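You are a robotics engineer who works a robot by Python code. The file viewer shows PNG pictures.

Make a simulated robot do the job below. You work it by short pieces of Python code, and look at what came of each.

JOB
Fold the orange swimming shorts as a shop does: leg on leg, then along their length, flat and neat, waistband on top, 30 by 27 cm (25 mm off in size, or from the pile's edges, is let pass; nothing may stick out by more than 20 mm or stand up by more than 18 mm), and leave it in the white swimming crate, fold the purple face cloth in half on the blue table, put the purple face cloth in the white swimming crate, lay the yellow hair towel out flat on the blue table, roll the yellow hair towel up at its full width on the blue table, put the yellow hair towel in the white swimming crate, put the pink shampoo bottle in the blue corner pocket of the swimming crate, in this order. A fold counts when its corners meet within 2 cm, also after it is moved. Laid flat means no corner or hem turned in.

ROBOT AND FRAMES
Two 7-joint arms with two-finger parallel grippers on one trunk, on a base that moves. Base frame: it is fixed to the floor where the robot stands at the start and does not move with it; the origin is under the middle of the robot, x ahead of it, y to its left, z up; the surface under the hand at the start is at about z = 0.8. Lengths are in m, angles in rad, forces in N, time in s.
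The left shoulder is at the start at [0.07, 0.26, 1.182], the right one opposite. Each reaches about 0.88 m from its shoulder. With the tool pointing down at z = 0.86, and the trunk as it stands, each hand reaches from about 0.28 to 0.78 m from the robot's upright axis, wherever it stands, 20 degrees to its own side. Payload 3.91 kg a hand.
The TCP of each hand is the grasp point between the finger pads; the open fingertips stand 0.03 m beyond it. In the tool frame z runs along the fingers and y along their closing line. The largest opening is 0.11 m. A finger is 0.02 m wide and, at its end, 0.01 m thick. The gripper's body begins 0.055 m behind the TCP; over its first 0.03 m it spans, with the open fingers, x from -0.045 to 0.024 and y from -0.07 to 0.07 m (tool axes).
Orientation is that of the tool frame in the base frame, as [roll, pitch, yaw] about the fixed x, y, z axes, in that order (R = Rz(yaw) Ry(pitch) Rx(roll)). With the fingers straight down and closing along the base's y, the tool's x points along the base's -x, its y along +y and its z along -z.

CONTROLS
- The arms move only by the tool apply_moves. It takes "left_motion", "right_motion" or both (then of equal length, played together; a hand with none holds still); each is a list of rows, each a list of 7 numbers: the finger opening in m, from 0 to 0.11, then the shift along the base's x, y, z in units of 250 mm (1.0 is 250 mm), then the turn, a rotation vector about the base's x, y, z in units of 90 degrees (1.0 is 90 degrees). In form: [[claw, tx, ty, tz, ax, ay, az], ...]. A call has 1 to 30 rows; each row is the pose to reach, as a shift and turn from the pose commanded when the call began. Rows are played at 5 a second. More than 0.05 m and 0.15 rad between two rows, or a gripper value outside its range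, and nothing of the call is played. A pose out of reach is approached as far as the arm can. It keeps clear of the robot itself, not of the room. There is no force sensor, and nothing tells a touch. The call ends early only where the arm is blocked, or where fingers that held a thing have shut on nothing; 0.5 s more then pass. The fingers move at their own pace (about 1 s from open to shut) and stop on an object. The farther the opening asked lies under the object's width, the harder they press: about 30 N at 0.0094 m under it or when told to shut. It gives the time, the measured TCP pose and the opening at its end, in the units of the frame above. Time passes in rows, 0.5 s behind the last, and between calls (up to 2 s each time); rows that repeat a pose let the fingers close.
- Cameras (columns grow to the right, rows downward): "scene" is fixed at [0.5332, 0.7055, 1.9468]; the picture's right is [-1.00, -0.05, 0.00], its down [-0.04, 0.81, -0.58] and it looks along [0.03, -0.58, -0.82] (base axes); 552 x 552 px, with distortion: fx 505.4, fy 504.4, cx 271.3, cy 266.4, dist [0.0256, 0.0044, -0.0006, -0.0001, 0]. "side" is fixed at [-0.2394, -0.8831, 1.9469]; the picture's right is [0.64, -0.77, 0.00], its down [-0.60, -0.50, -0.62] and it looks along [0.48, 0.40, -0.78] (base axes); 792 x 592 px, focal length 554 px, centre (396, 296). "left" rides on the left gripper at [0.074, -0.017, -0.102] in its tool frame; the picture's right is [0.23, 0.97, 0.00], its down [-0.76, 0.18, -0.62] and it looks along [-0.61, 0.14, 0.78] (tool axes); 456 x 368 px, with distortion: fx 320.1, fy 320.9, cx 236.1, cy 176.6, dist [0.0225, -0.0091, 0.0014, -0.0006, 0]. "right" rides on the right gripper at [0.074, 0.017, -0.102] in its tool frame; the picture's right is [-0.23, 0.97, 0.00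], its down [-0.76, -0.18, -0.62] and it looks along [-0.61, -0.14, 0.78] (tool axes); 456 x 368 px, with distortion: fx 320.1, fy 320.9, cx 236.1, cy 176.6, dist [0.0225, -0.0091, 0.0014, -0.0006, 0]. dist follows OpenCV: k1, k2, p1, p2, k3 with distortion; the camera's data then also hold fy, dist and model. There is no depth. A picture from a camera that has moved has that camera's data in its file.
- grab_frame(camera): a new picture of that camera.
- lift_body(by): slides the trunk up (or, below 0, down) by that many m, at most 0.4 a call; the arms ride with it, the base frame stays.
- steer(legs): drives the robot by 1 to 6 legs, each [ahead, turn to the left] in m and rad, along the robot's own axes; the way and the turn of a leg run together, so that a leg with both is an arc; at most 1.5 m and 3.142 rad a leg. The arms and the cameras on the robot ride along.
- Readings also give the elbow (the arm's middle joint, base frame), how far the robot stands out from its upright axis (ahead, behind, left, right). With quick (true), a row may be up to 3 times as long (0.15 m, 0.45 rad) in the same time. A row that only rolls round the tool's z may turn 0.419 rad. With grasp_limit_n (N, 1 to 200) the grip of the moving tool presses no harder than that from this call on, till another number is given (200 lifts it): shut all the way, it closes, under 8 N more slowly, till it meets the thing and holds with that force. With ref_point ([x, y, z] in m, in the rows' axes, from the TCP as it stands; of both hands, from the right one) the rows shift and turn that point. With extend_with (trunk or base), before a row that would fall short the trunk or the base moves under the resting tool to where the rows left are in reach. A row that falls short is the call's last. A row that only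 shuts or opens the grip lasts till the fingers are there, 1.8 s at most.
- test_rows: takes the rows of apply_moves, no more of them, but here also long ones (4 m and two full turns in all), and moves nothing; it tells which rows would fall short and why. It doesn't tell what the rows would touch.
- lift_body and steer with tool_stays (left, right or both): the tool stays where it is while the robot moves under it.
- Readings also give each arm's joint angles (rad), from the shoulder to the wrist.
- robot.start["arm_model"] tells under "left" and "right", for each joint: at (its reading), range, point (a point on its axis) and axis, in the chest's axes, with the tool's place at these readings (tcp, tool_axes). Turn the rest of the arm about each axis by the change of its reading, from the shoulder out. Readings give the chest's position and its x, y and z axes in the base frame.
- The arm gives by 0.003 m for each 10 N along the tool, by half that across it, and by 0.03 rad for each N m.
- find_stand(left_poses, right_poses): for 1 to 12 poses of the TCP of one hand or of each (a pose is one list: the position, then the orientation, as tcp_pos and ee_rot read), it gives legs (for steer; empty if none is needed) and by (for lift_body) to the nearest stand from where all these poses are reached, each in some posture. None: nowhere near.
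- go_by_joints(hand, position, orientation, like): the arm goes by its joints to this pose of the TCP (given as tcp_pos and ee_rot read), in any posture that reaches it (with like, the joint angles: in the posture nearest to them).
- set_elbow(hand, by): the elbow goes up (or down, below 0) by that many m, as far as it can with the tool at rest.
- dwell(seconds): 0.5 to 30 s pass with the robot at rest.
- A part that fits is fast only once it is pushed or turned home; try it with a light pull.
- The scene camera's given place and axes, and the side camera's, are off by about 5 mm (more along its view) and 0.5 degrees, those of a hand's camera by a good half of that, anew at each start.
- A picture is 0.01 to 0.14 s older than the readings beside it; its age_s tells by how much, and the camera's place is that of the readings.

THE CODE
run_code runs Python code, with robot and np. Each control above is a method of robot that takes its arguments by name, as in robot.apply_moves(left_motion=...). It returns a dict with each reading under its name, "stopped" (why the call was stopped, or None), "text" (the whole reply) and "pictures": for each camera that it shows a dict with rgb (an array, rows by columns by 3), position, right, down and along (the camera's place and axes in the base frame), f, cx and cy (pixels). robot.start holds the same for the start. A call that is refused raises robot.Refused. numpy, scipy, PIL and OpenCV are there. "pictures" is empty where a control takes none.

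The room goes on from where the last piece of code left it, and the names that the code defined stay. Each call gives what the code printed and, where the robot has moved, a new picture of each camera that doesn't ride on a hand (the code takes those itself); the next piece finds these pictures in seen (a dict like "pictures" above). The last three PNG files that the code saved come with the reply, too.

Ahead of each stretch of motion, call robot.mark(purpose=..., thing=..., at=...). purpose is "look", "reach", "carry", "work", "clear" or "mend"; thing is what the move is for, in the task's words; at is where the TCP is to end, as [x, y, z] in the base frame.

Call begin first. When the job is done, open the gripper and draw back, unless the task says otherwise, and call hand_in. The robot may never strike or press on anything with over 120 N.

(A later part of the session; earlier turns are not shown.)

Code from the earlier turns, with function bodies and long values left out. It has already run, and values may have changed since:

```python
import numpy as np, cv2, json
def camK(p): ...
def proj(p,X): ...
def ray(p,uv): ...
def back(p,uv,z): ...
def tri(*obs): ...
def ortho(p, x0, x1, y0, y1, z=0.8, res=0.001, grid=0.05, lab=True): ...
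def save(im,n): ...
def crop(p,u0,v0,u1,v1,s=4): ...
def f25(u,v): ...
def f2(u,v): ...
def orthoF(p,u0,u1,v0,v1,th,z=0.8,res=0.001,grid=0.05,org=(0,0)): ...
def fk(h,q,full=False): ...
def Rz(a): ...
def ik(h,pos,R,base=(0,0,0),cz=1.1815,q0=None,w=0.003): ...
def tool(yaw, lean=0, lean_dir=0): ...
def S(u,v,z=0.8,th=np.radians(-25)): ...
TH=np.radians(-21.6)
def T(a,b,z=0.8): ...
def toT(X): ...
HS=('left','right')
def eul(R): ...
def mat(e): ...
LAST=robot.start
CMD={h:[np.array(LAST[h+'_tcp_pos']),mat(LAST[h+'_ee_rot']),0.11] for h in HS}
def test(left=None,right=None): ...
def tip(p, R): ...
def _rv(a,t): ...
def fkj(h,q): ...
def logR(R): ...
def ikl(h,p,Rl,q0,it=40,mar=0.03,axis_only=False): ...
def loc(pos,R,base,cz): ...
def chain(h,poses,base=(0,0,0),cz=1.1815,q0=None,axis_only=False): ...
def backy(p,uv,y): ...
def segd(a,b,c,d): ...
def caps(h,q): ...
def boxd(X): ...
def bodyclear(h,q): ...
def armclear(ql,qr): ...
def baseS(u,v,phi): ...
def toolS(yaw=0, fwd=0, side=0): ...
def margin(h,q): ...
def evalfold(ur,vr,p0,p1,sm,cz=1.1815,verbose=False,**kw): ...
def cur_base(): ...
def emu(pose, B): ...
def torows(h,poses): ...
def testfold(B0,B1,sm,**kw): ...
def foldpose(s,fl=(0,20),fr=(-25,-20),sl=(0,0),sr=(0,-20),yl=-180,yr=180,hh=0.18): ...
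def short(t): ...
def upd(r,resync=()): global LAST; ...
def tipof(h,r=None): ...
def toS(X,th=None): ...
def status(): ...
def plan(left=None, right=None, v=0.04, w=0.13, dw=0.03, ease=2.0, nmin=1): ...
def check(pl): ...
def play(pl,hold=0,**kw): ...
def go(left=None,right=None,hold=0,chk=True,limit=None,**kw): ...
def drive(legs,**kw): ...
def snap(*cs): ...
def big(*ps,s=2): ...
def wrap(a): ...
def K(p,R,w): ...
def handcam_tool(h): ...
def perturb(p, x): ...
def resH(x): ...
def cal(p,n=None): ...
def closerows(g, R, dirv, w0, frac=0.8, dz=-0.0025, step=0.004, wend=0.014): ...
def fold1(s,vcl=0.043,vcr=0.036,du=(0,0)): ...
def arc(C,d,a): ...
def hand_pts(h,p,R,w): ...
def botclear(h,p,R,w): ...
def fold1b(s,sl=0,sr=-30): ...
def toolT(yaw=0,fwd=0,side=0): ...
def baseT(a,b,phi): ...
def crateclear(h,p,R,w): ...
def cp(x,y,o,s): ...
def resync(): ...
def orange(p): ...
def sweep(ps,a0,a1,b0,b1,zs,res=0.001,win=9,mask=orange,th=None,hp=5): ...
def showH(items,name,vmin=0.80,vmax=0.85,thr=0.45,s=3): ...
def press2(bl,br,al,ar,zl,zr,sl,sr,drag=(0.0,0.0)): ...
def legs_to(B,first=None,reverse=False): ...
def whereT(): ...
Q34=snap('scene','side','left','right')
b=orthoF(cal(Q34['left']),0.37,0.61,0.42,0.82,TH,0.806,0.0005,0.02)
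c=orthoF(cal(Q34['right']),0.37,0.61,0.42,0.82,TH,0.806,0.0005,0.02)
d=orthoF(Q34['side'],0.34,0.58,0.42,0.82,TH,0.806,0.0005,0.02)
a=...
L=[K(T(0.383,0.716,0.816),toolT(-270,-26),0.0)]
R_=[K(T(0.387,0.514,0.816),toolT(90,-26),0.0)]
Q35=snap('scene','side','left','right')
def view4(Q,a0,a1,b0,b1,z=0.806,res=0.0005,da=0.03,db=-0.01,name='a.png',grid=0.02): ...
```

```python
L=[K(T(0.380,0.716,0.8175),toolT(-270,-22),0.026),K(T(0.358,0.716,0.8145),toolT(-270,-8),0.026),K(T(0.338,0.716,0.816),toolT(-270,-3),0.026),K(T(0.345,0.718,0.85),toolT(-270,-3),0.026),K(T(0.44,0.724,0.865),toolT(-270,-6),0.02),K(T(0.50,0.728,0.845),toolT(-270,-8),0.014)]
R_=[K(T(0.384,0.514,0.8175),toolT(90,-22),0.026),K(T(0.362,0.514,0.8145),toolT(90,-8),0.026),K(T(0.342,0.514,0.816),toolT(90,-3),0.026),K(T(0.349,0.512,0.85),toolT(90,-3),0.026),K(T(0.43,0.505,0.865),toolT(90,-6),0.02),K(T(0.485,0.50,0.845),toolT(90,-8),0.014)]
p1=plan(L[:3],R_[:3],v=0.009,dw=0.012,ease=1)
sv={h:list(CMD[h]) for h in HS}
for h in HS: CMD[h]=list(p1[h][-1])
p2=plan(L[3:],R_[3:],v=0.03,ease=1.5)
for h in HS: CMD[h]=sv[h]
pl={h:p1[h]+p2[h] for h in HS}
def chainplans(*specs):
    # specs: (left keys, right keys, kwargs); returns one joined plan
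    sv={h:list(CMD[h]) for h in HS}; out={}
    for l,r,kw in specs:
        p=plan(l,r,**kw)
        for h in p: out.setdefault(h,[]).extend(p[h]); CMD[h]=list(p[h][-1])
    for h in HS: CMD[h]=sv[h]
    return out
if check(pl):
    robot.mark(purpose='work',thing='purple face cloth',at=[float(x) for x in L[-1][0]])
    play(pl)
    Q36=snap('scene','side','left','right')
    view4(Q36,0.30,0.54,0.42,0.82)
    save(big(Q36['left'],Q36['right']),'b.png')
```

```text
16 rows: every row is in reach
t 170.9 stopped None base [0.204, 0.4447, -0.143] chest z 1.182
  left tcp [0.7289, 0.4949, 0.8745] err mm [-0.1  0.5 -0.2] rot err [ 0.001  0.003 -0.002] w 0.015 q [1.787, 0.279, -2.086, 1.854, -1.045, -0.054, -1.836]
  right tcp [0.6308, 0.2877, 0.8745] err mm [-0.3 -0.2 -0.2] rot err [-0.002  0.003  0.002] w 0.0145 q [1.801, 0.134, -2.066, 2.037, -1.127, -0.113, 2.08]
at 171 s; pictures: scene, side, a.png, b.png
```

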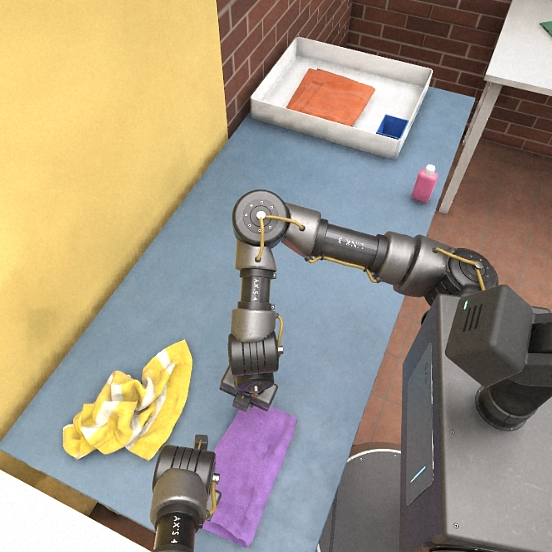

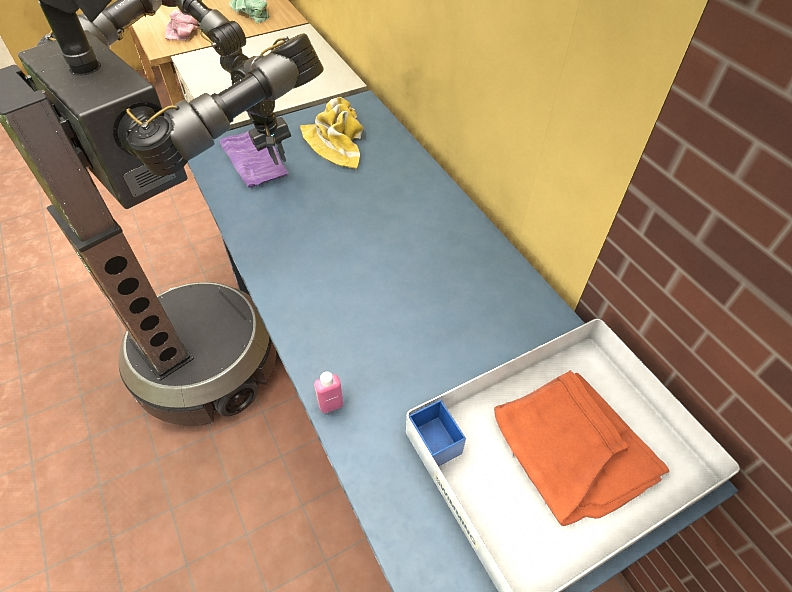

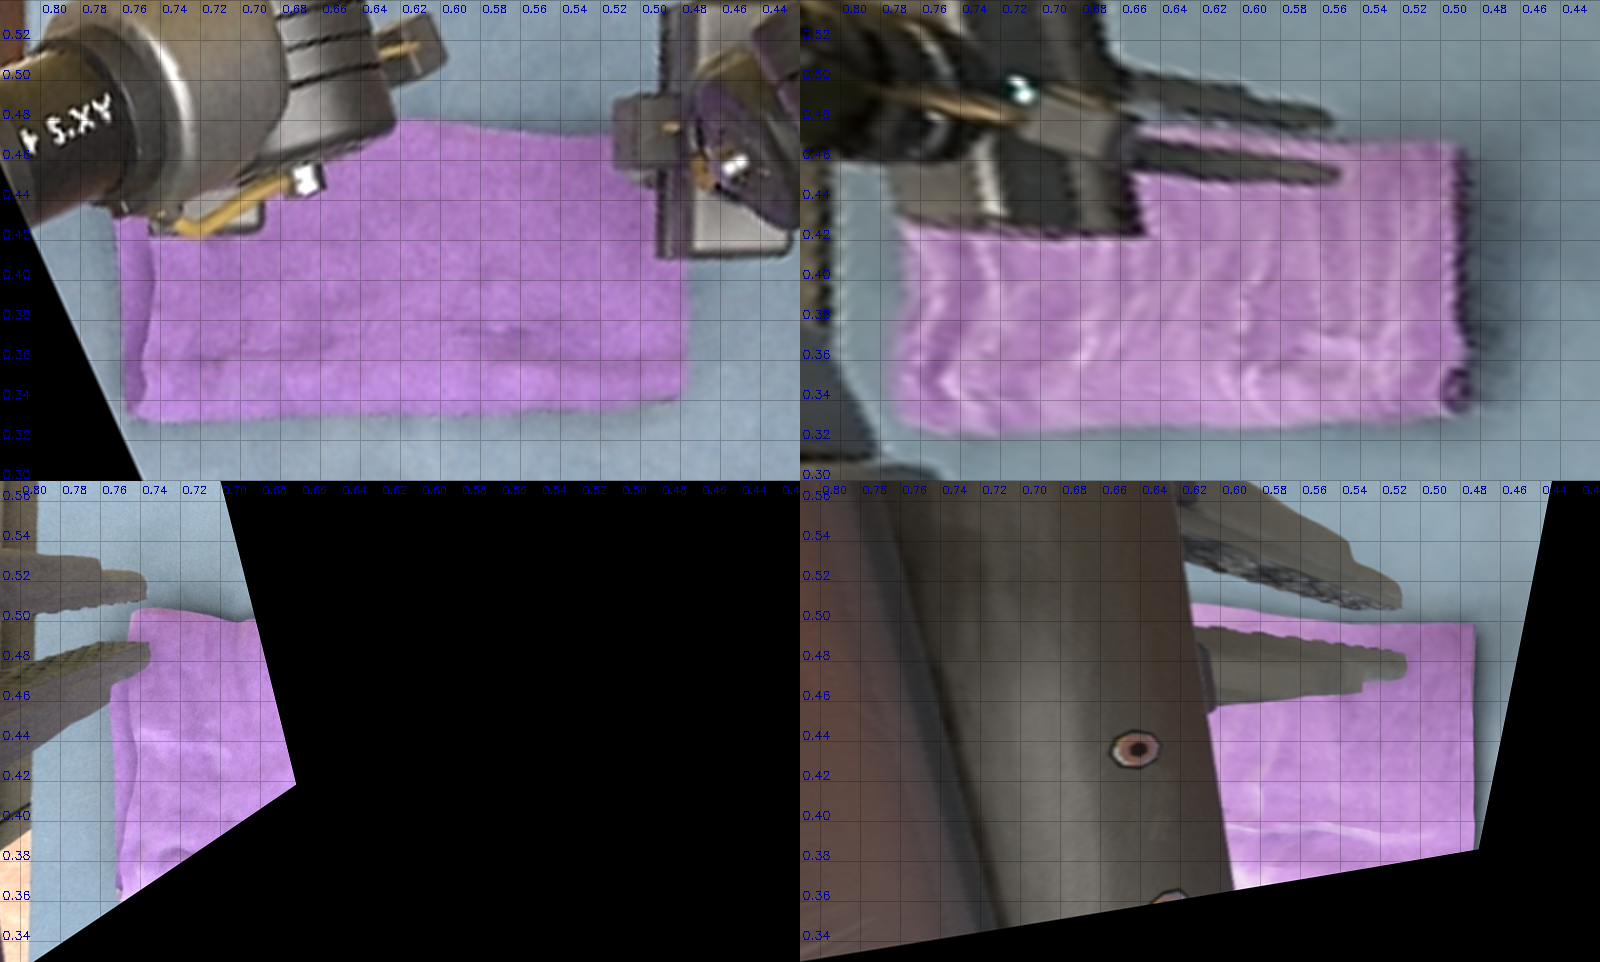

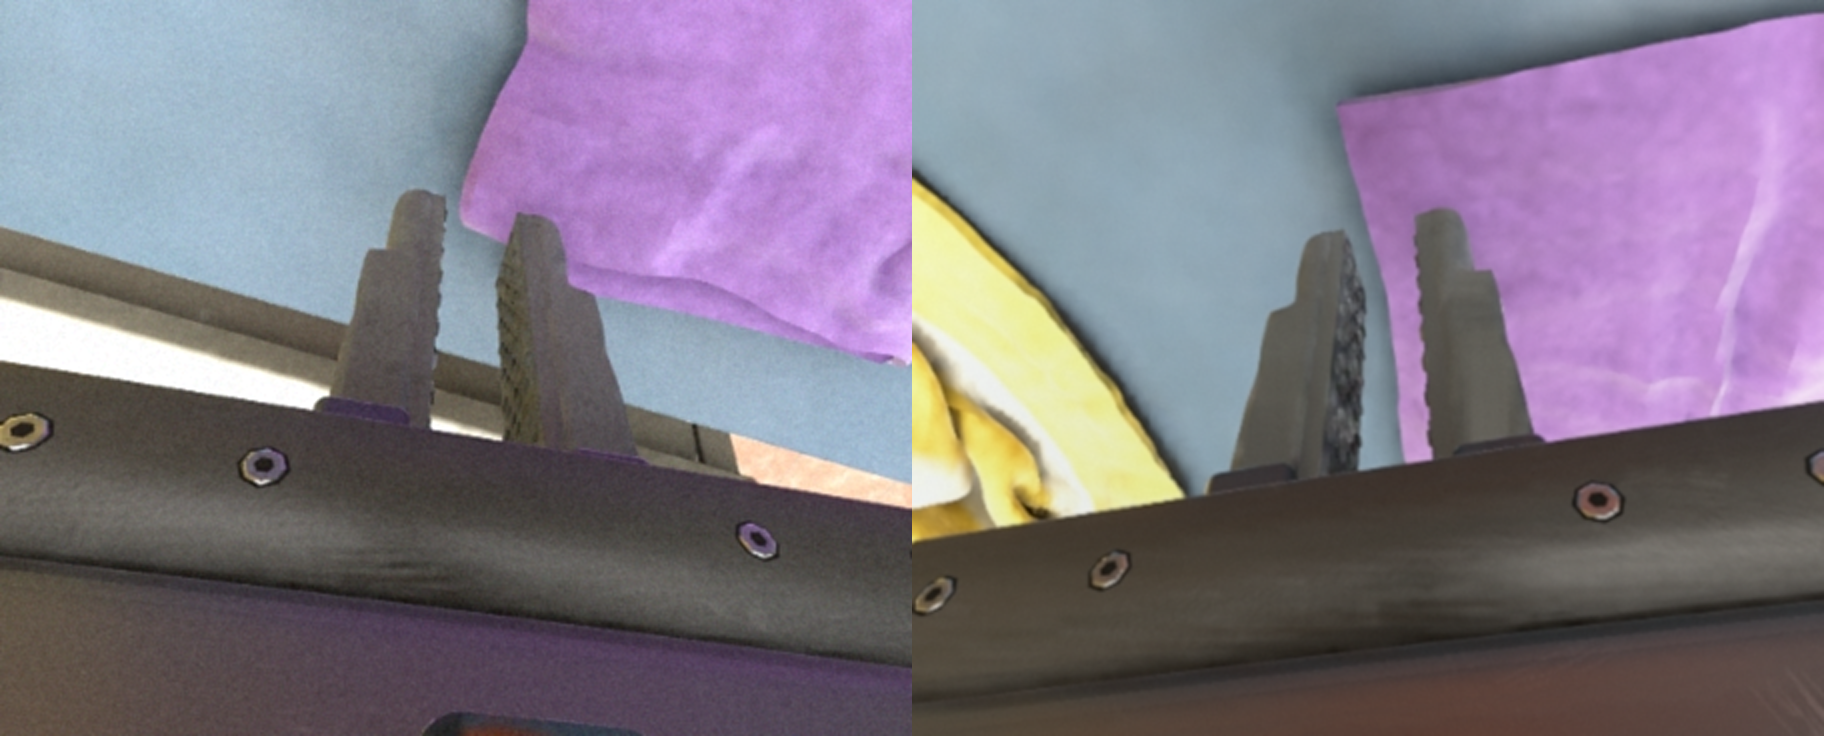

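```python
RL=toolT(-270,-8); RR=toolT(90,-8)
pl=chainplans(([K(T(0.511,0.722,0.822),RL,0.014),K(T(0.511,0.722,0.8035),RL,0.014)],[K(T(0.494,0.497,0.818),RR,0.014),K(T(0.494,0.497,0.8058),RR,0.014)],dict(v=0.012,ease=1.5)),
   ([K(T(0.5105,0.734,0.803),RL,0.014),K(T(0.503,0.746,0.803),RL,0.014)],[K(T(0.494,0.497,0.8056),RR,0.014),K(T(0.494,0.497,0.8055),RR,0.014)],dict(v=0.005,ease=1)))
if check(pl):
    robot.mark(purpose='work',thing='purple face cloth',at=[float(x) for x in pl['left'][-1][0]])
    play(pl)
    Q37=snap('scene','side','left','right')
    view4(Q37,0.30,0.54,0.42,0.82)
    save(big(Q37['left'],Q37['right']),'b.png')
```

```text
13 rows: every row is in reach
t 173.9 stopped None base [0.204, 0.4447, -0.143] chest z 1.182
  left tcp [0.738, 0.508, 0.8351] err mm [-0.4 -2.   2.4] rot err [-0.005  0.002 -0.   ] w 0.0147 q [1.707, 0.304, -2.122, 1.796, -0.993, -0.11, -1.918]
  right tcp [0.6382, 0.2821, 0.8378] err mm [-0.2  0.3  2.6] rot err [0.    0.    0.004] w 0.0143 q [1.717, 0.14, -2.105, 1.965, -1.101, -0.178, 2.009]
at 174 s; pictures: scene, side, a.png, b.png
```

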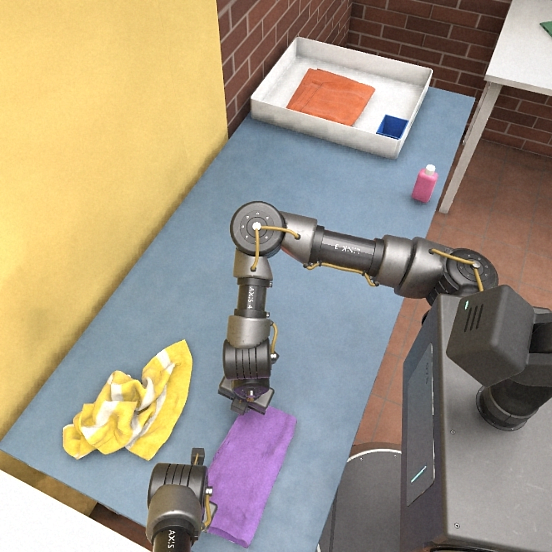

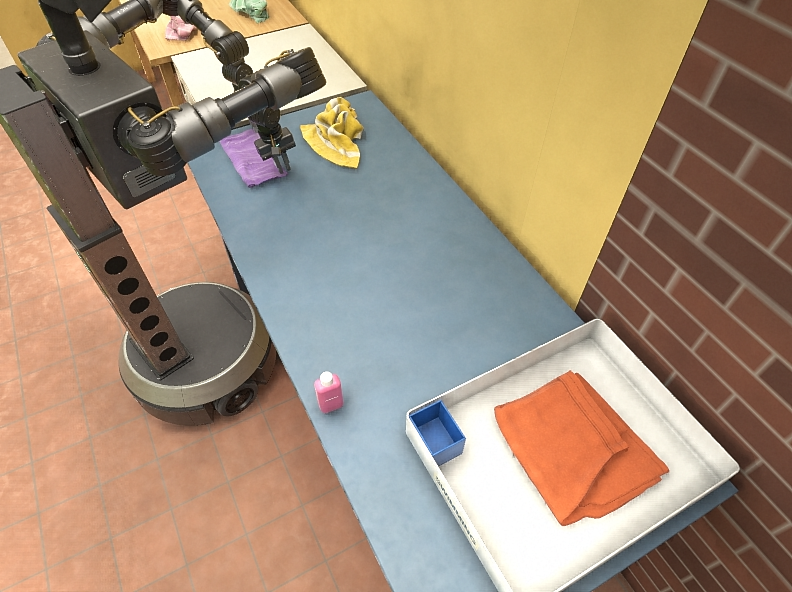

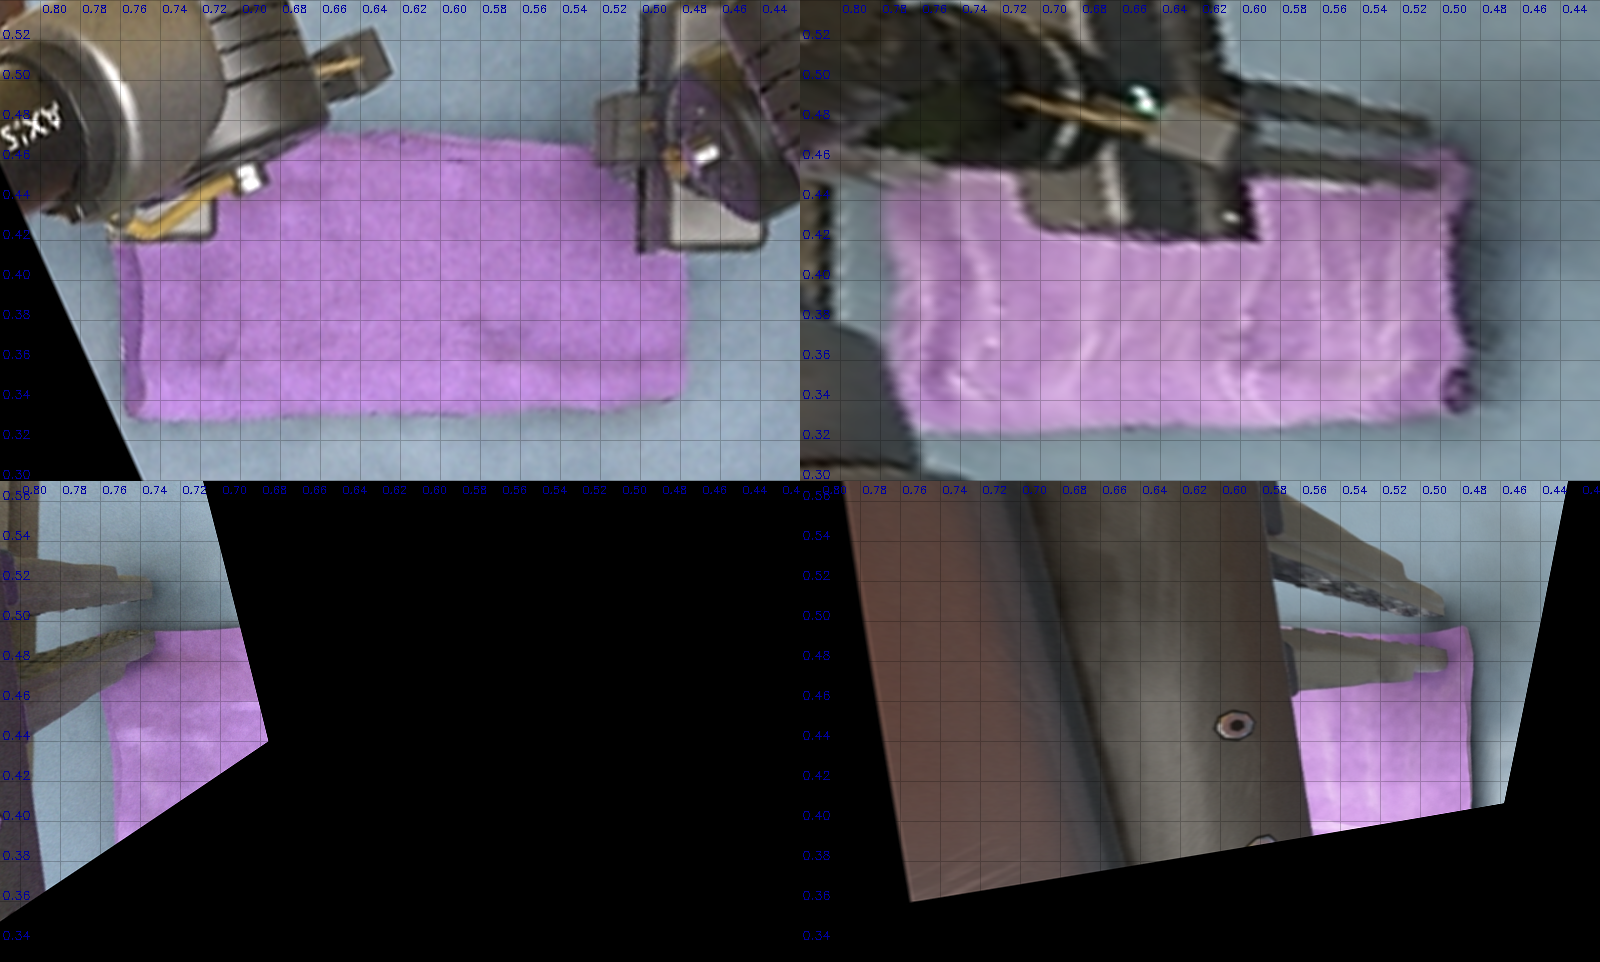

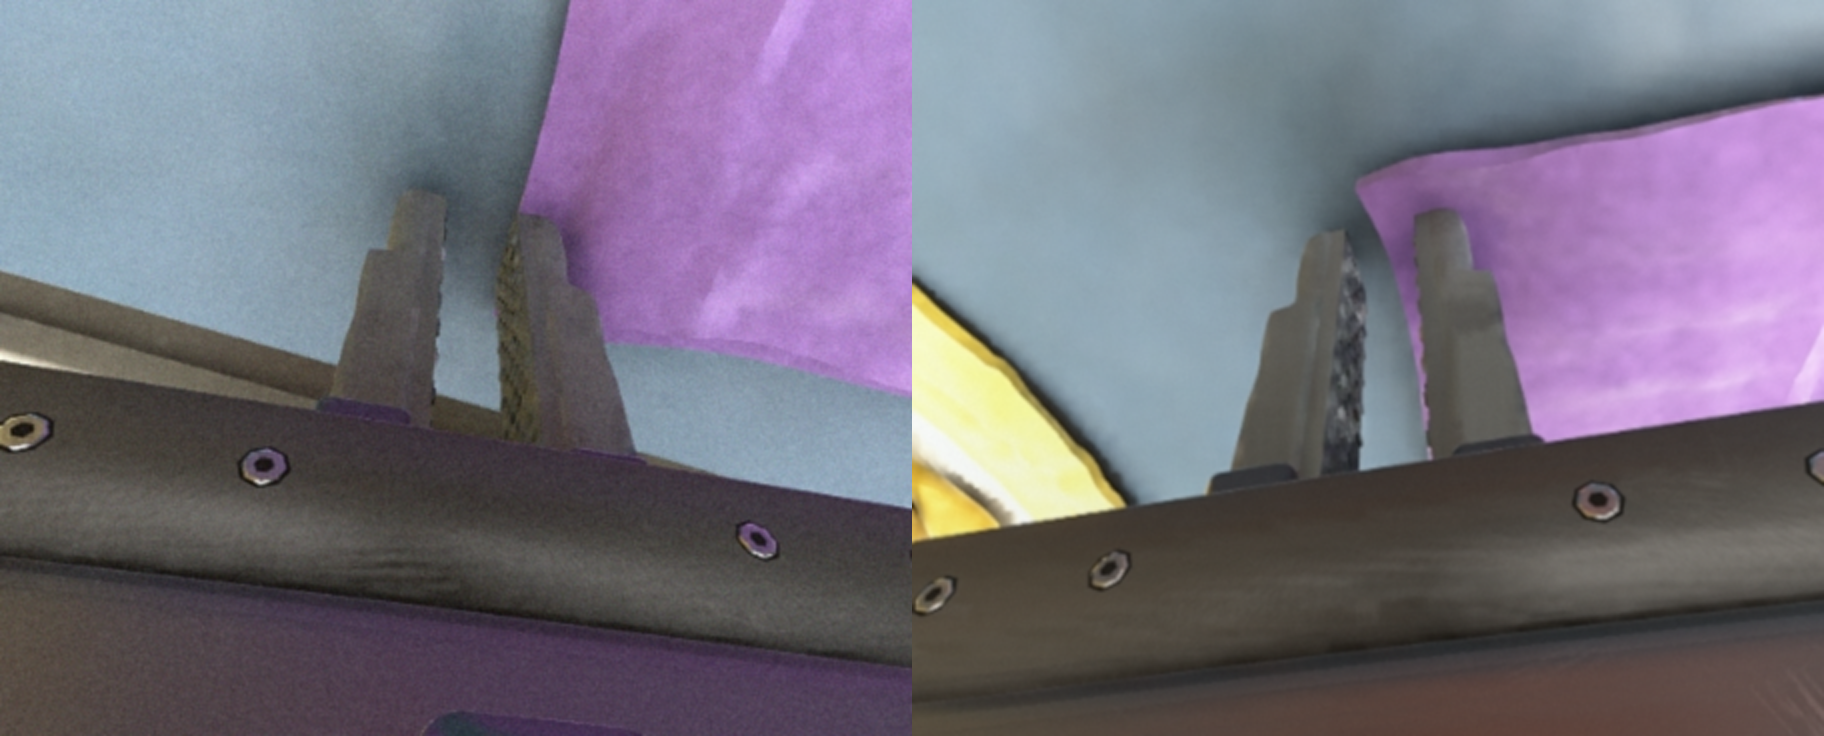

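```python
RL0=toolT(-270,0); RR0=toolT(90,0)
L=[K(T(0.503,0.745,0.818),RL,0.014),K(T(0.478,0.722,0.842),RL0,0.05)]
R_=[K(T(0.494,0.497,0.820),RR,0.014),K(T(0.478,0.512,0.842),RR0,0.05)]
robot.mark(purpose='clear',thing='purple face cloth',at=[float(x) for x in L[-1][0]])
go(L,R_,v=0.015,dw=0.015,ease=1.5)
Q38=snap('scene','side','left','right')
view4(Q38,0.30,0.54,0.42,0.82)
save(big(Q38['left'],Q38['right']),'b.png')
```

```text
6 rows: every row is in reach
t 175.6 stopped None base [0.204, 0.4447, -0.143] chest z 1.1831
  left tcp [0.7098, 0.4948, 0.8722] err mm [-0.4 -0.5  0.2] rot err [ 0.001 -0.002 -0.   ] w 0.0498 q [1.782, 0.246, -2.084, 1.815, -1.079, 0.089, -1.838]
  right tcp [0.6328, 0.2992, 0.8718] err mm [-0.1 -0.9 -0.2] rot err [ 0.004 -0.002  0.002] w 0.0496 q [1.772, 0.154, -2.042, 1.937, -1.089, 0.033, 1.976]
at 176 s; pictures: scene, side, a.png, b.png
```

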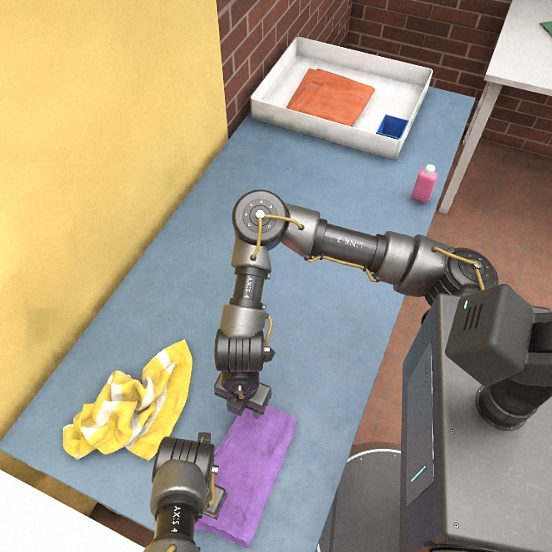

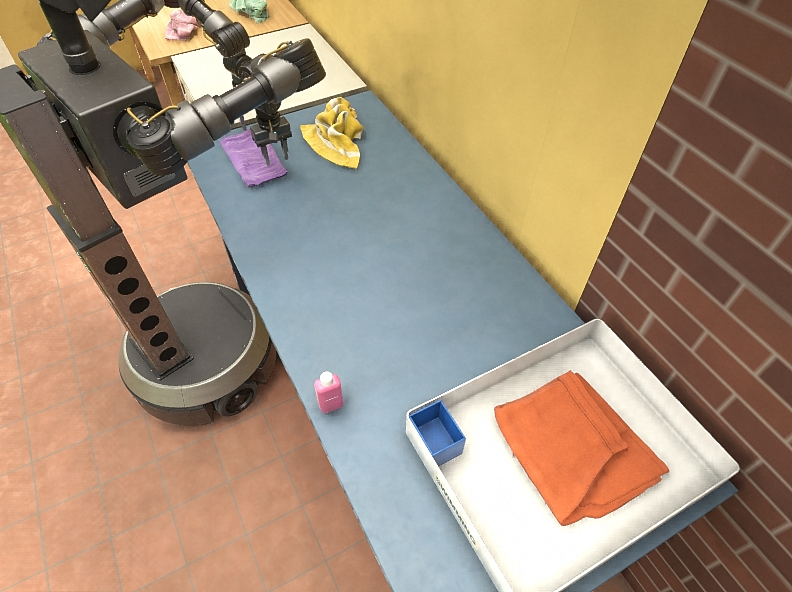

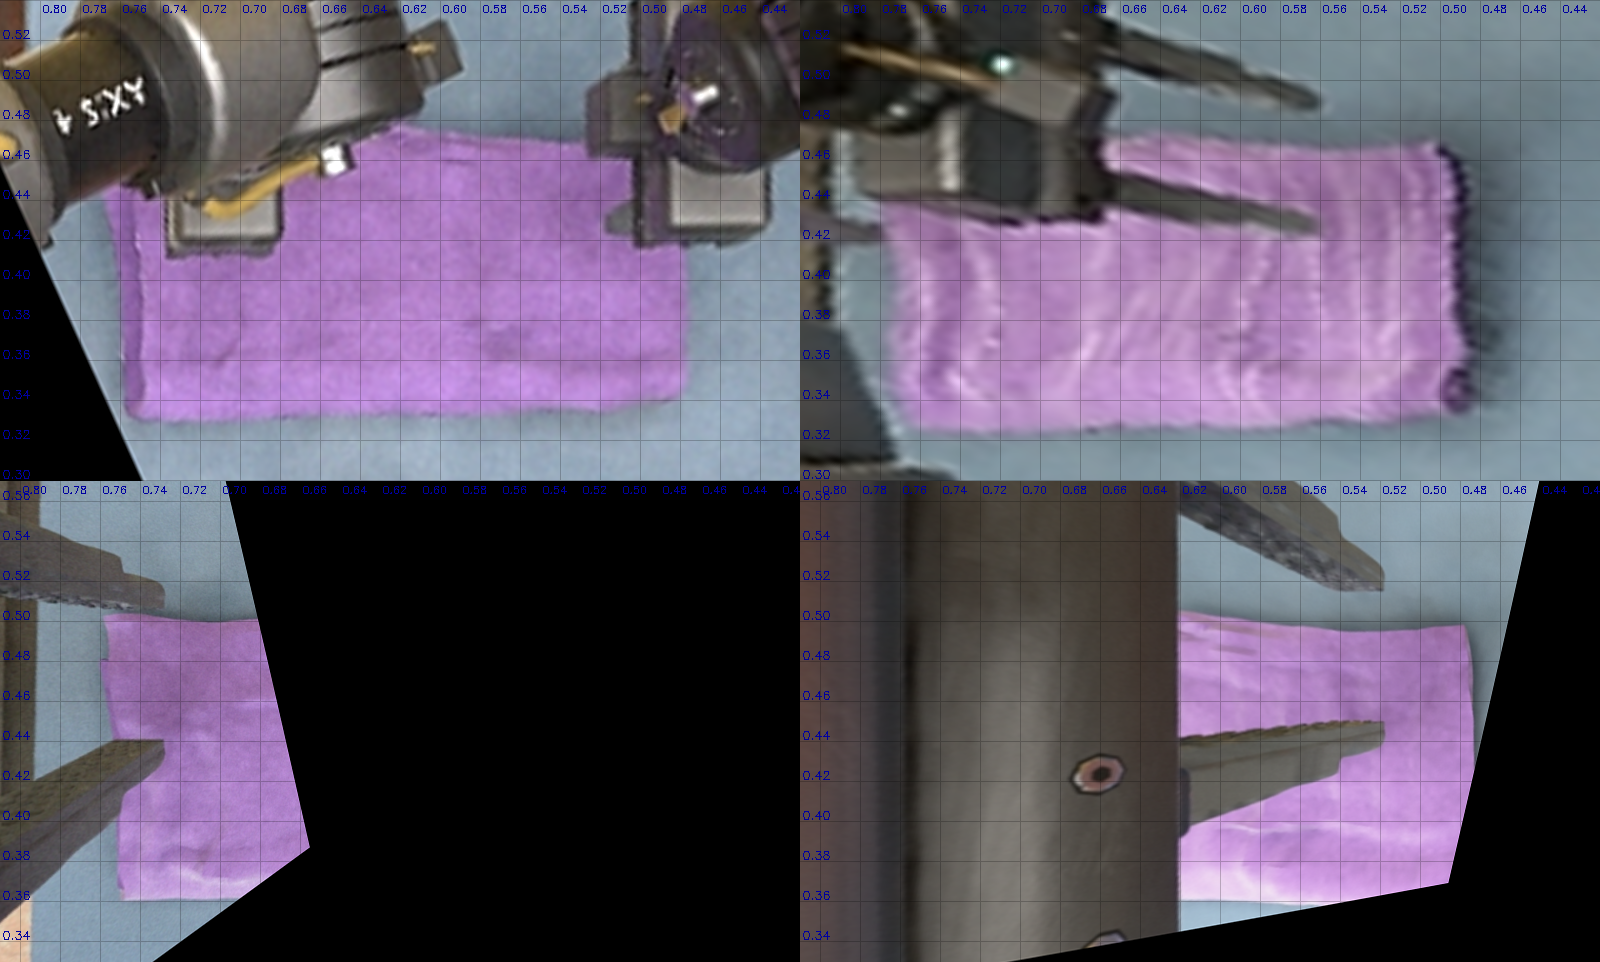

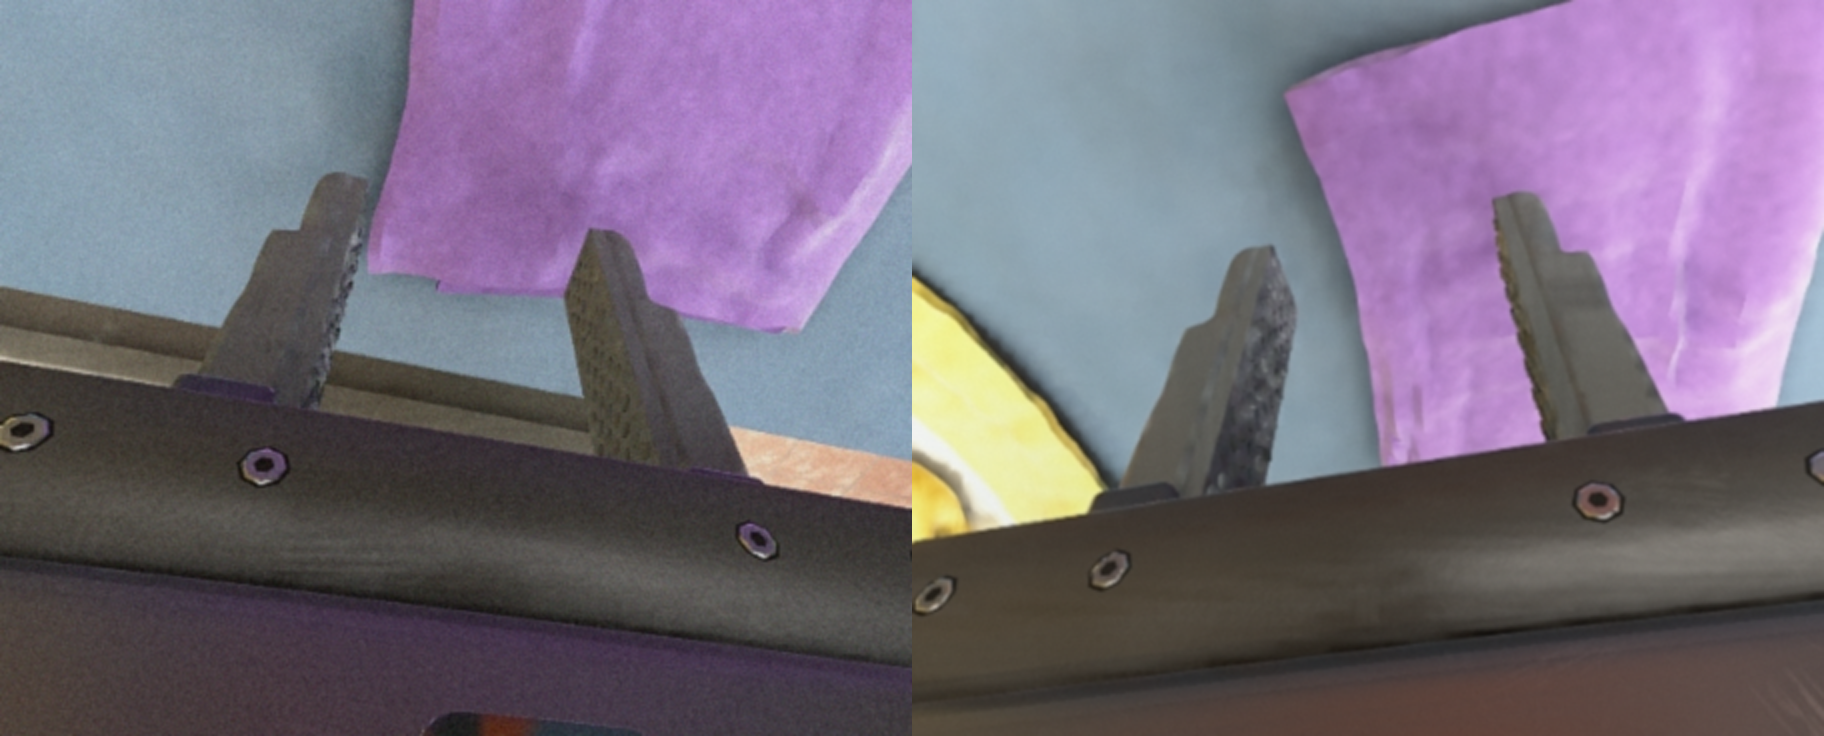

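```python
R5=toolT(-270,5)
g=T(0.484+0.016,0.738,0.8042); dirv=(T(0,0,0)-T(1,0,0))
pl=chainplans(([K(T(0.499,0.737,0.822),R5,0.032),K(g+[0,0,-0.001],R5,0.032)],None,dict(v=0.012,dw=0.012,ease=1.5)))
pl['left']+=closerows(g,R5,dirv,0.032,frac=1.0,dz=-0.002,step=0.0045)
pl['left'][-1]=K(T(0.4865,0.738,0.803),R5,0.0)
if check(pl):
    robot.mark(purpose='mend',thing='purple face cloth',at=[float(x) for x in pl['left'][-1][0]])
    play(pl)
    Q39=snap('left')
    if LAST['left_width']>0.0015:
        go([K(T(0.476,0.734,0.838),toolT(-270,2),0.0)],v=0.014,ease=1)
    Q40=snap('scene','side','left','right')
    save(big(Q39['left'],Q40['left']),'b.png')
```

```text
13 rows: every row is in reach
t 178.6 stopped None base [0.204, 0.4447, -0.143] chest z 1.1831
  left tcp [0.7268, 0.5053, 0.8351] err mm [ 0.4 -0.8  2.2] rot err [-0.001 -0.002 -0.   ] w 0.0029 q [1.705, 0.223, -2.133, 1.639, -1.066, 0.175, -1.976]
  right tcp [0.6325, 0.2993, 0.8718] err mm [-0.4 -0.8 -0.2] rot err [ 0.003 -0.003  0.002] w 0.0496 q [1.772, 0.154, -2.042, 1.936, -1.089, 0.033, 1.976]
4 rows: every row is in reach
t 179.9 stopped None base [0.204, 0.4447, -0.143] chest z 1.1831
  left tcp [0.7137, 0.5067, 0.8679] err mm [-0.1 -0.1 -0.1] rot err [ 0.001  0.003 -0.001] w 0.0029 q [1.77, 0.265, -2.089, 1.782, -1.089, 0.129, -1.888]
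  right tcp [0.6329, 0.2994, 0.8718] err mm [-0.  -0.7 -0.2] rot err [ 0.004 -0.002  0.002] w 0.0496 q [1.772, 0.154, -2.042, 1.936, -1.091, 0.033, 1.976]
at 180 s; pictures: scene, side, b.png
```

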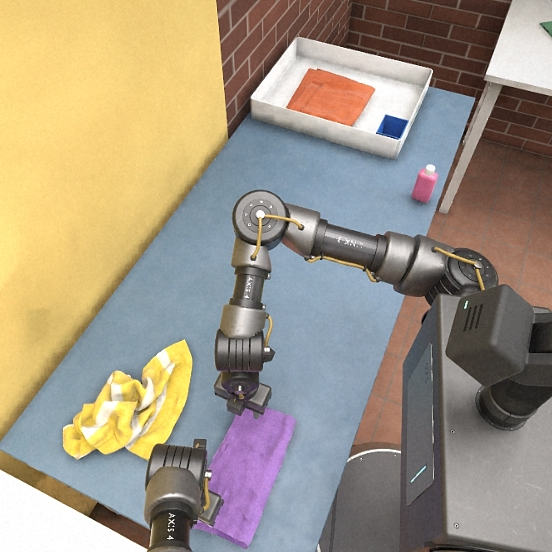

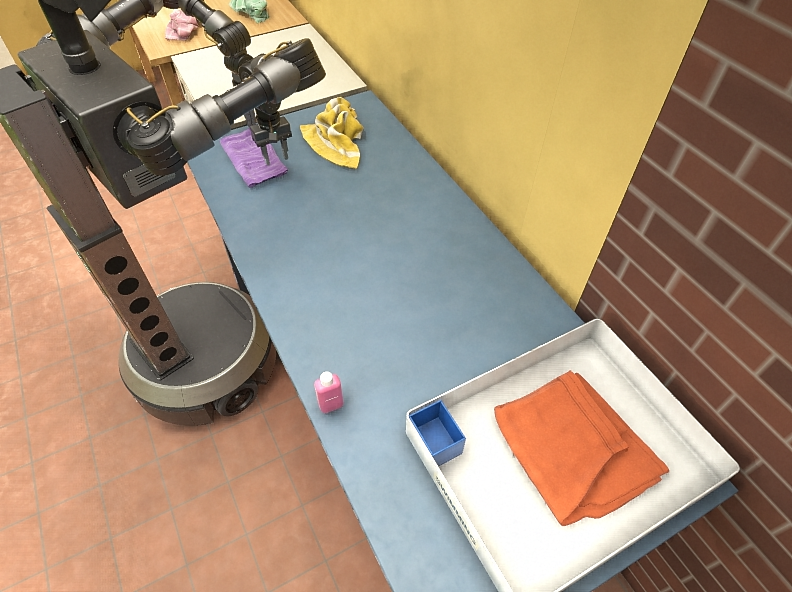

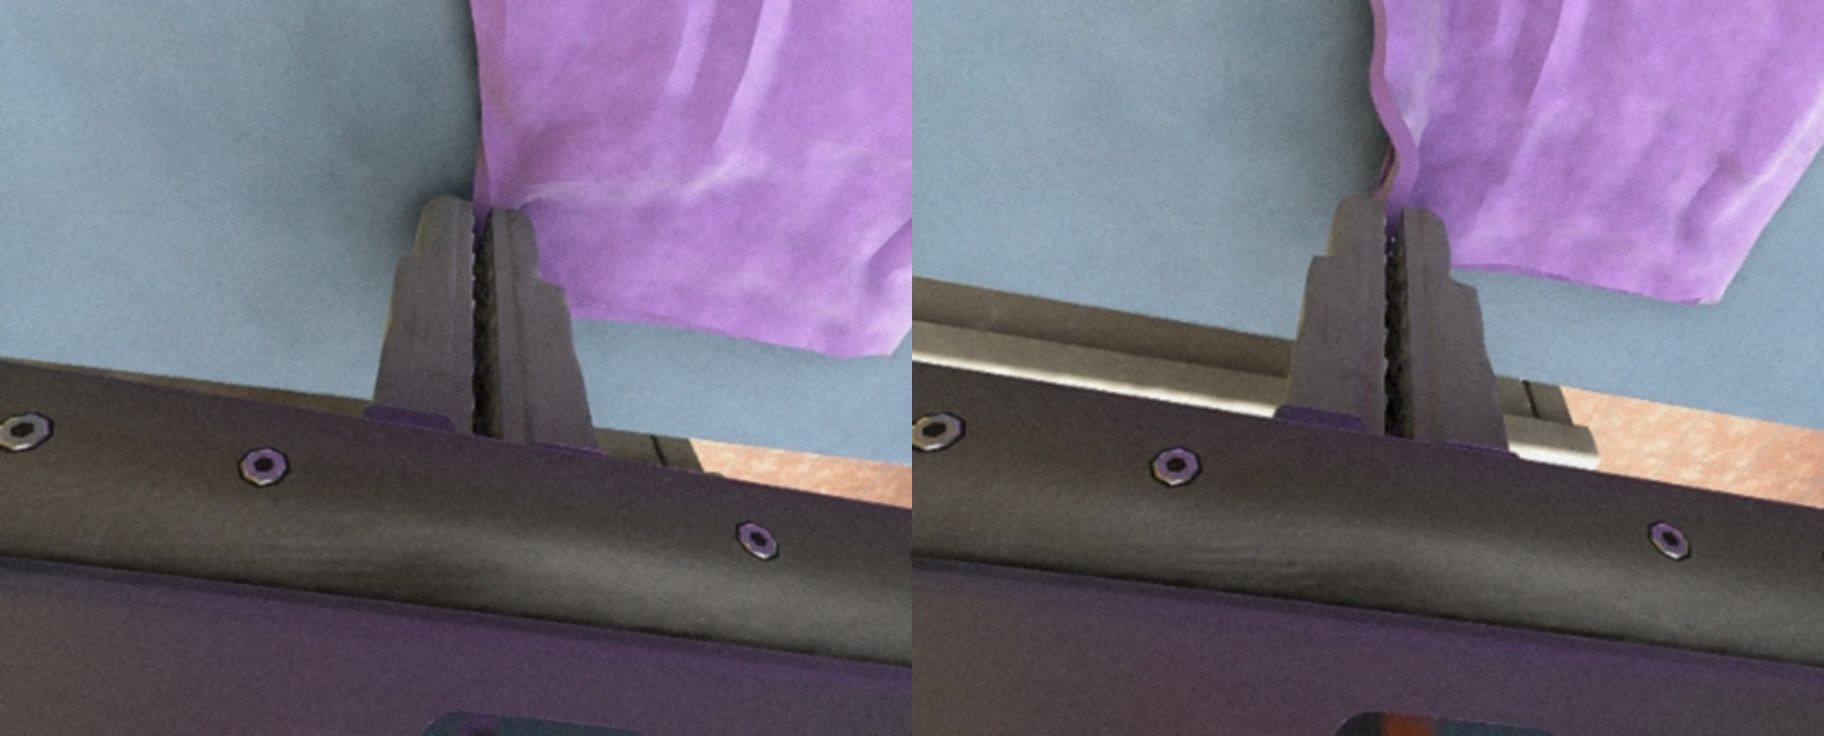

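```python
view4(Q40,0.30,0.54,0.42,0.82)
save(big(Q38['right'],Q40['right']),'b.png')
save(np.hstack([crop(Q38['side'],205,115,305,200,8),crop(Q40['side'],205,115,305,200,8)]),'c.png')
```

```text
at 180 s; pictures: a.png, b.png, c.png
```

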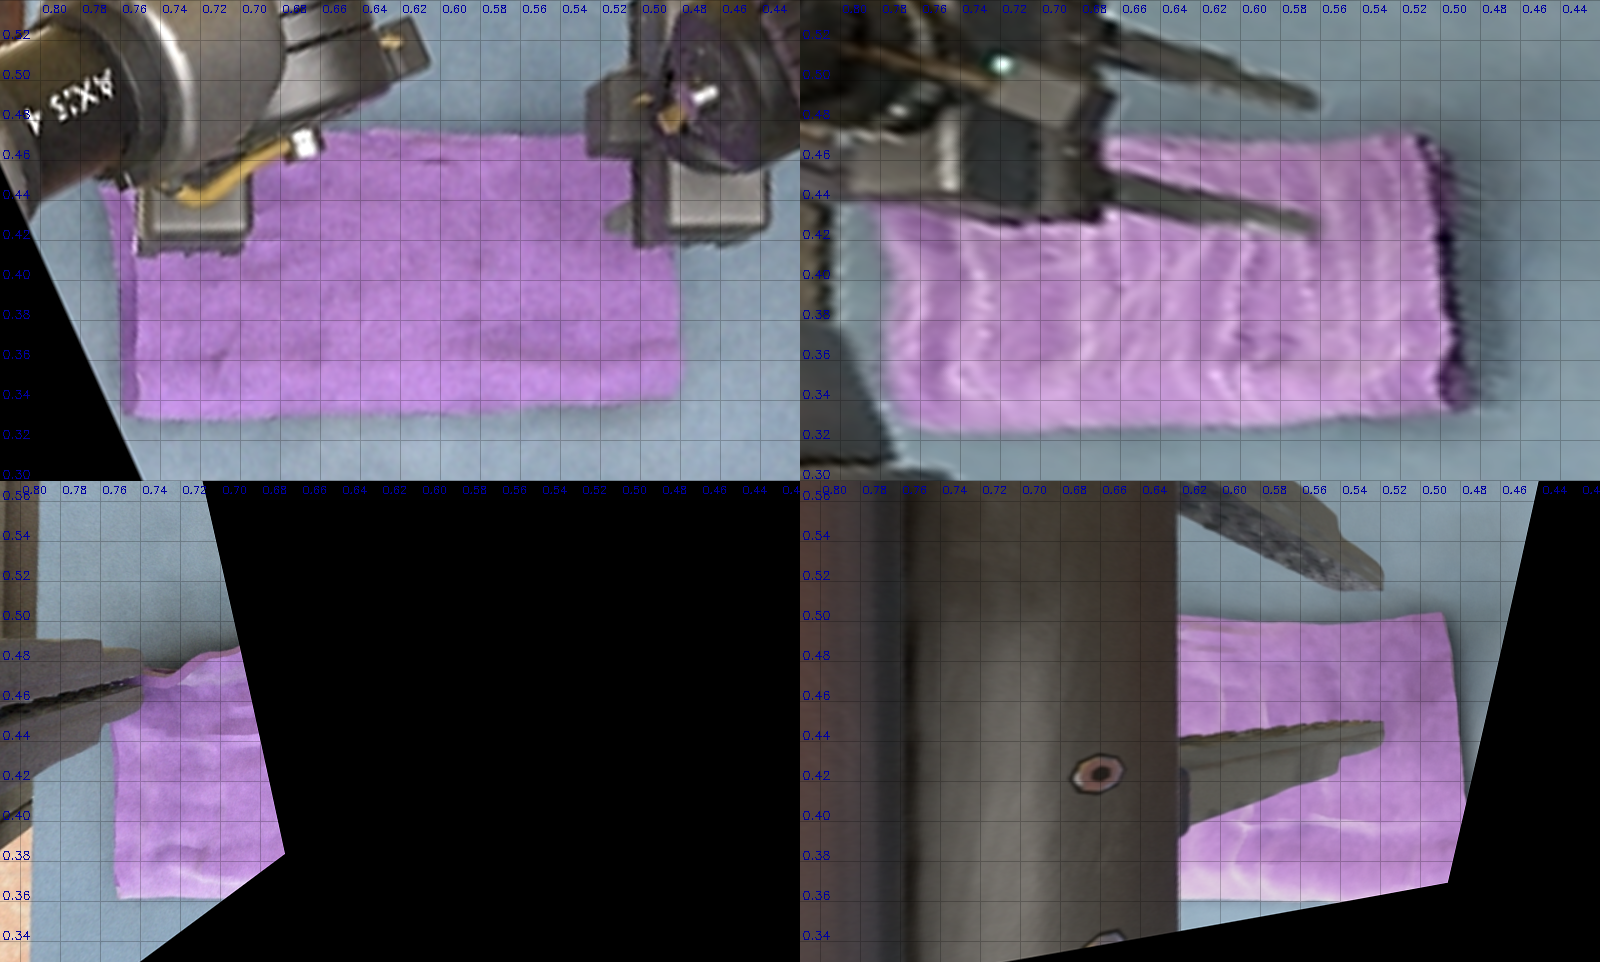

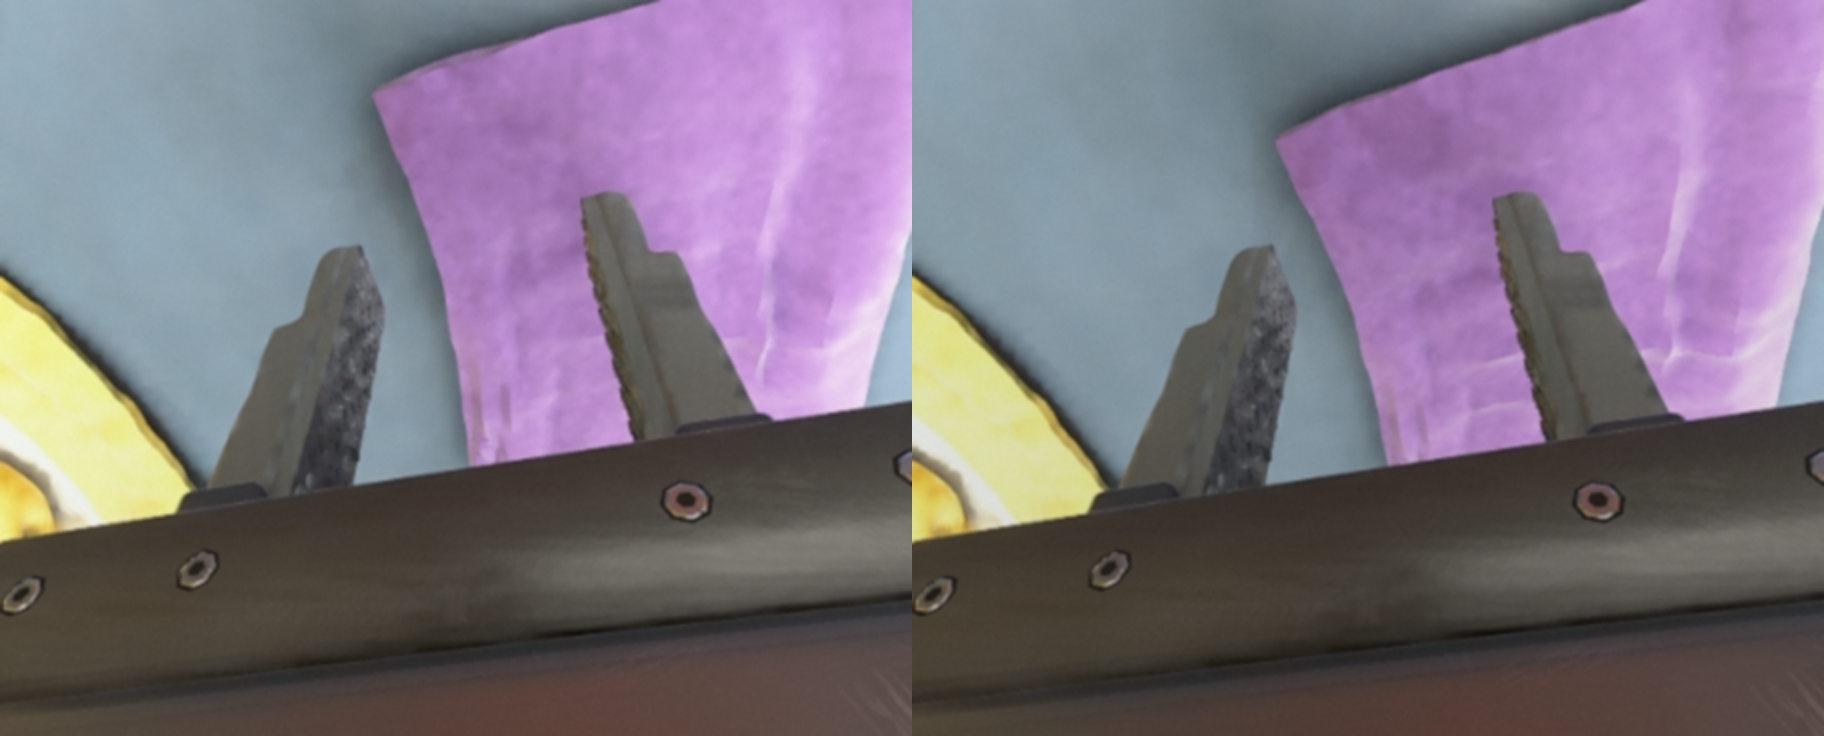

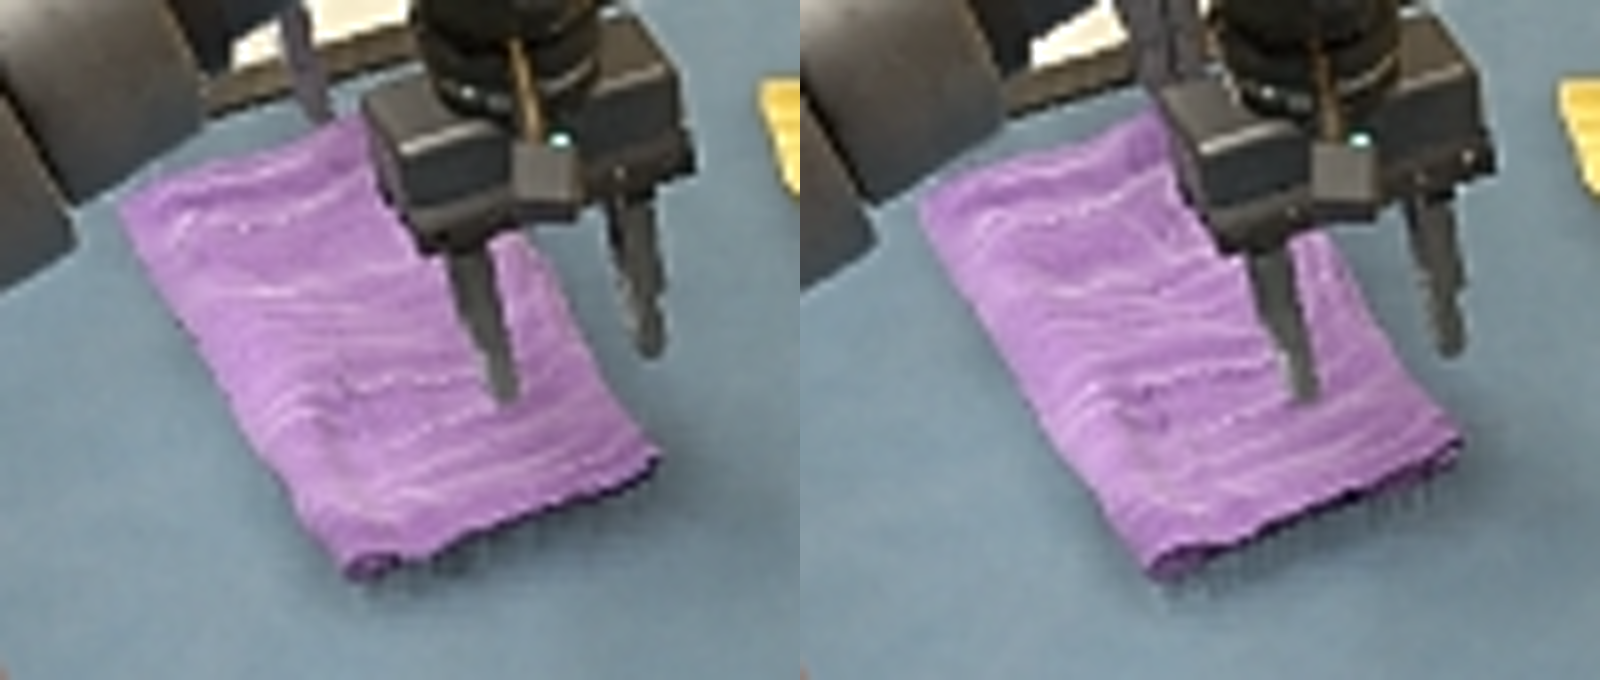

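```python
RL0=toolT(-270,0)
L=[K(T(0.44,0.724,0.868),RL0,0.0),K(T(0.398,0.712,0.866),RL0,0.0),K(T(0.398,0.718,0.842),RL0,0.0),K(T(0.43,0.734,0.824),RL0,0.0),K(T(0.458,0.742,0.8135),RL0,0.0)]
robot.mark(purpose='mend',thing='purple face cloth',at=[float(x) for x in L[-1][0]])
go(L,v=0.014,ease=1.5)
Q41=snap('scene','side','left','right')
view4(Q41,0.30,0.54,0.42,0.82)
save(big(Q41['left'],Q41['right']),'b.png')
save(np.hstack([crop(Q40['side'],205,115,305,200,8),crop(Q41['side'],205,115,305,200,8)]),'c.png')
```

```text
16 rows: every row is in reach
t 183.4 stopped None base [0.204, 0.4447, -0.143] chest z 1.1829
  left tcp [0.6984, 0.5215, 0.8439] err mm [-0.6  0.2  0.4] rot err [ 0.003  0.003 -0.003] w 0.0016 q [1.723, 0.309, -2.1, 1.864, -1.07, 0.007, -1.861]
  right tcp [0.6327, 0.2995, 0.8718] err mm [-0.2 -0.6 -0.2] rot err [ 0.003 -0.003  0.002] w 0.0496 q [1.773, 0.154, -2.042, 1.937, -1.091, 0.033, 1.976]
at 184 s; pictures: scene, side, a.png, b.png, c.png
```

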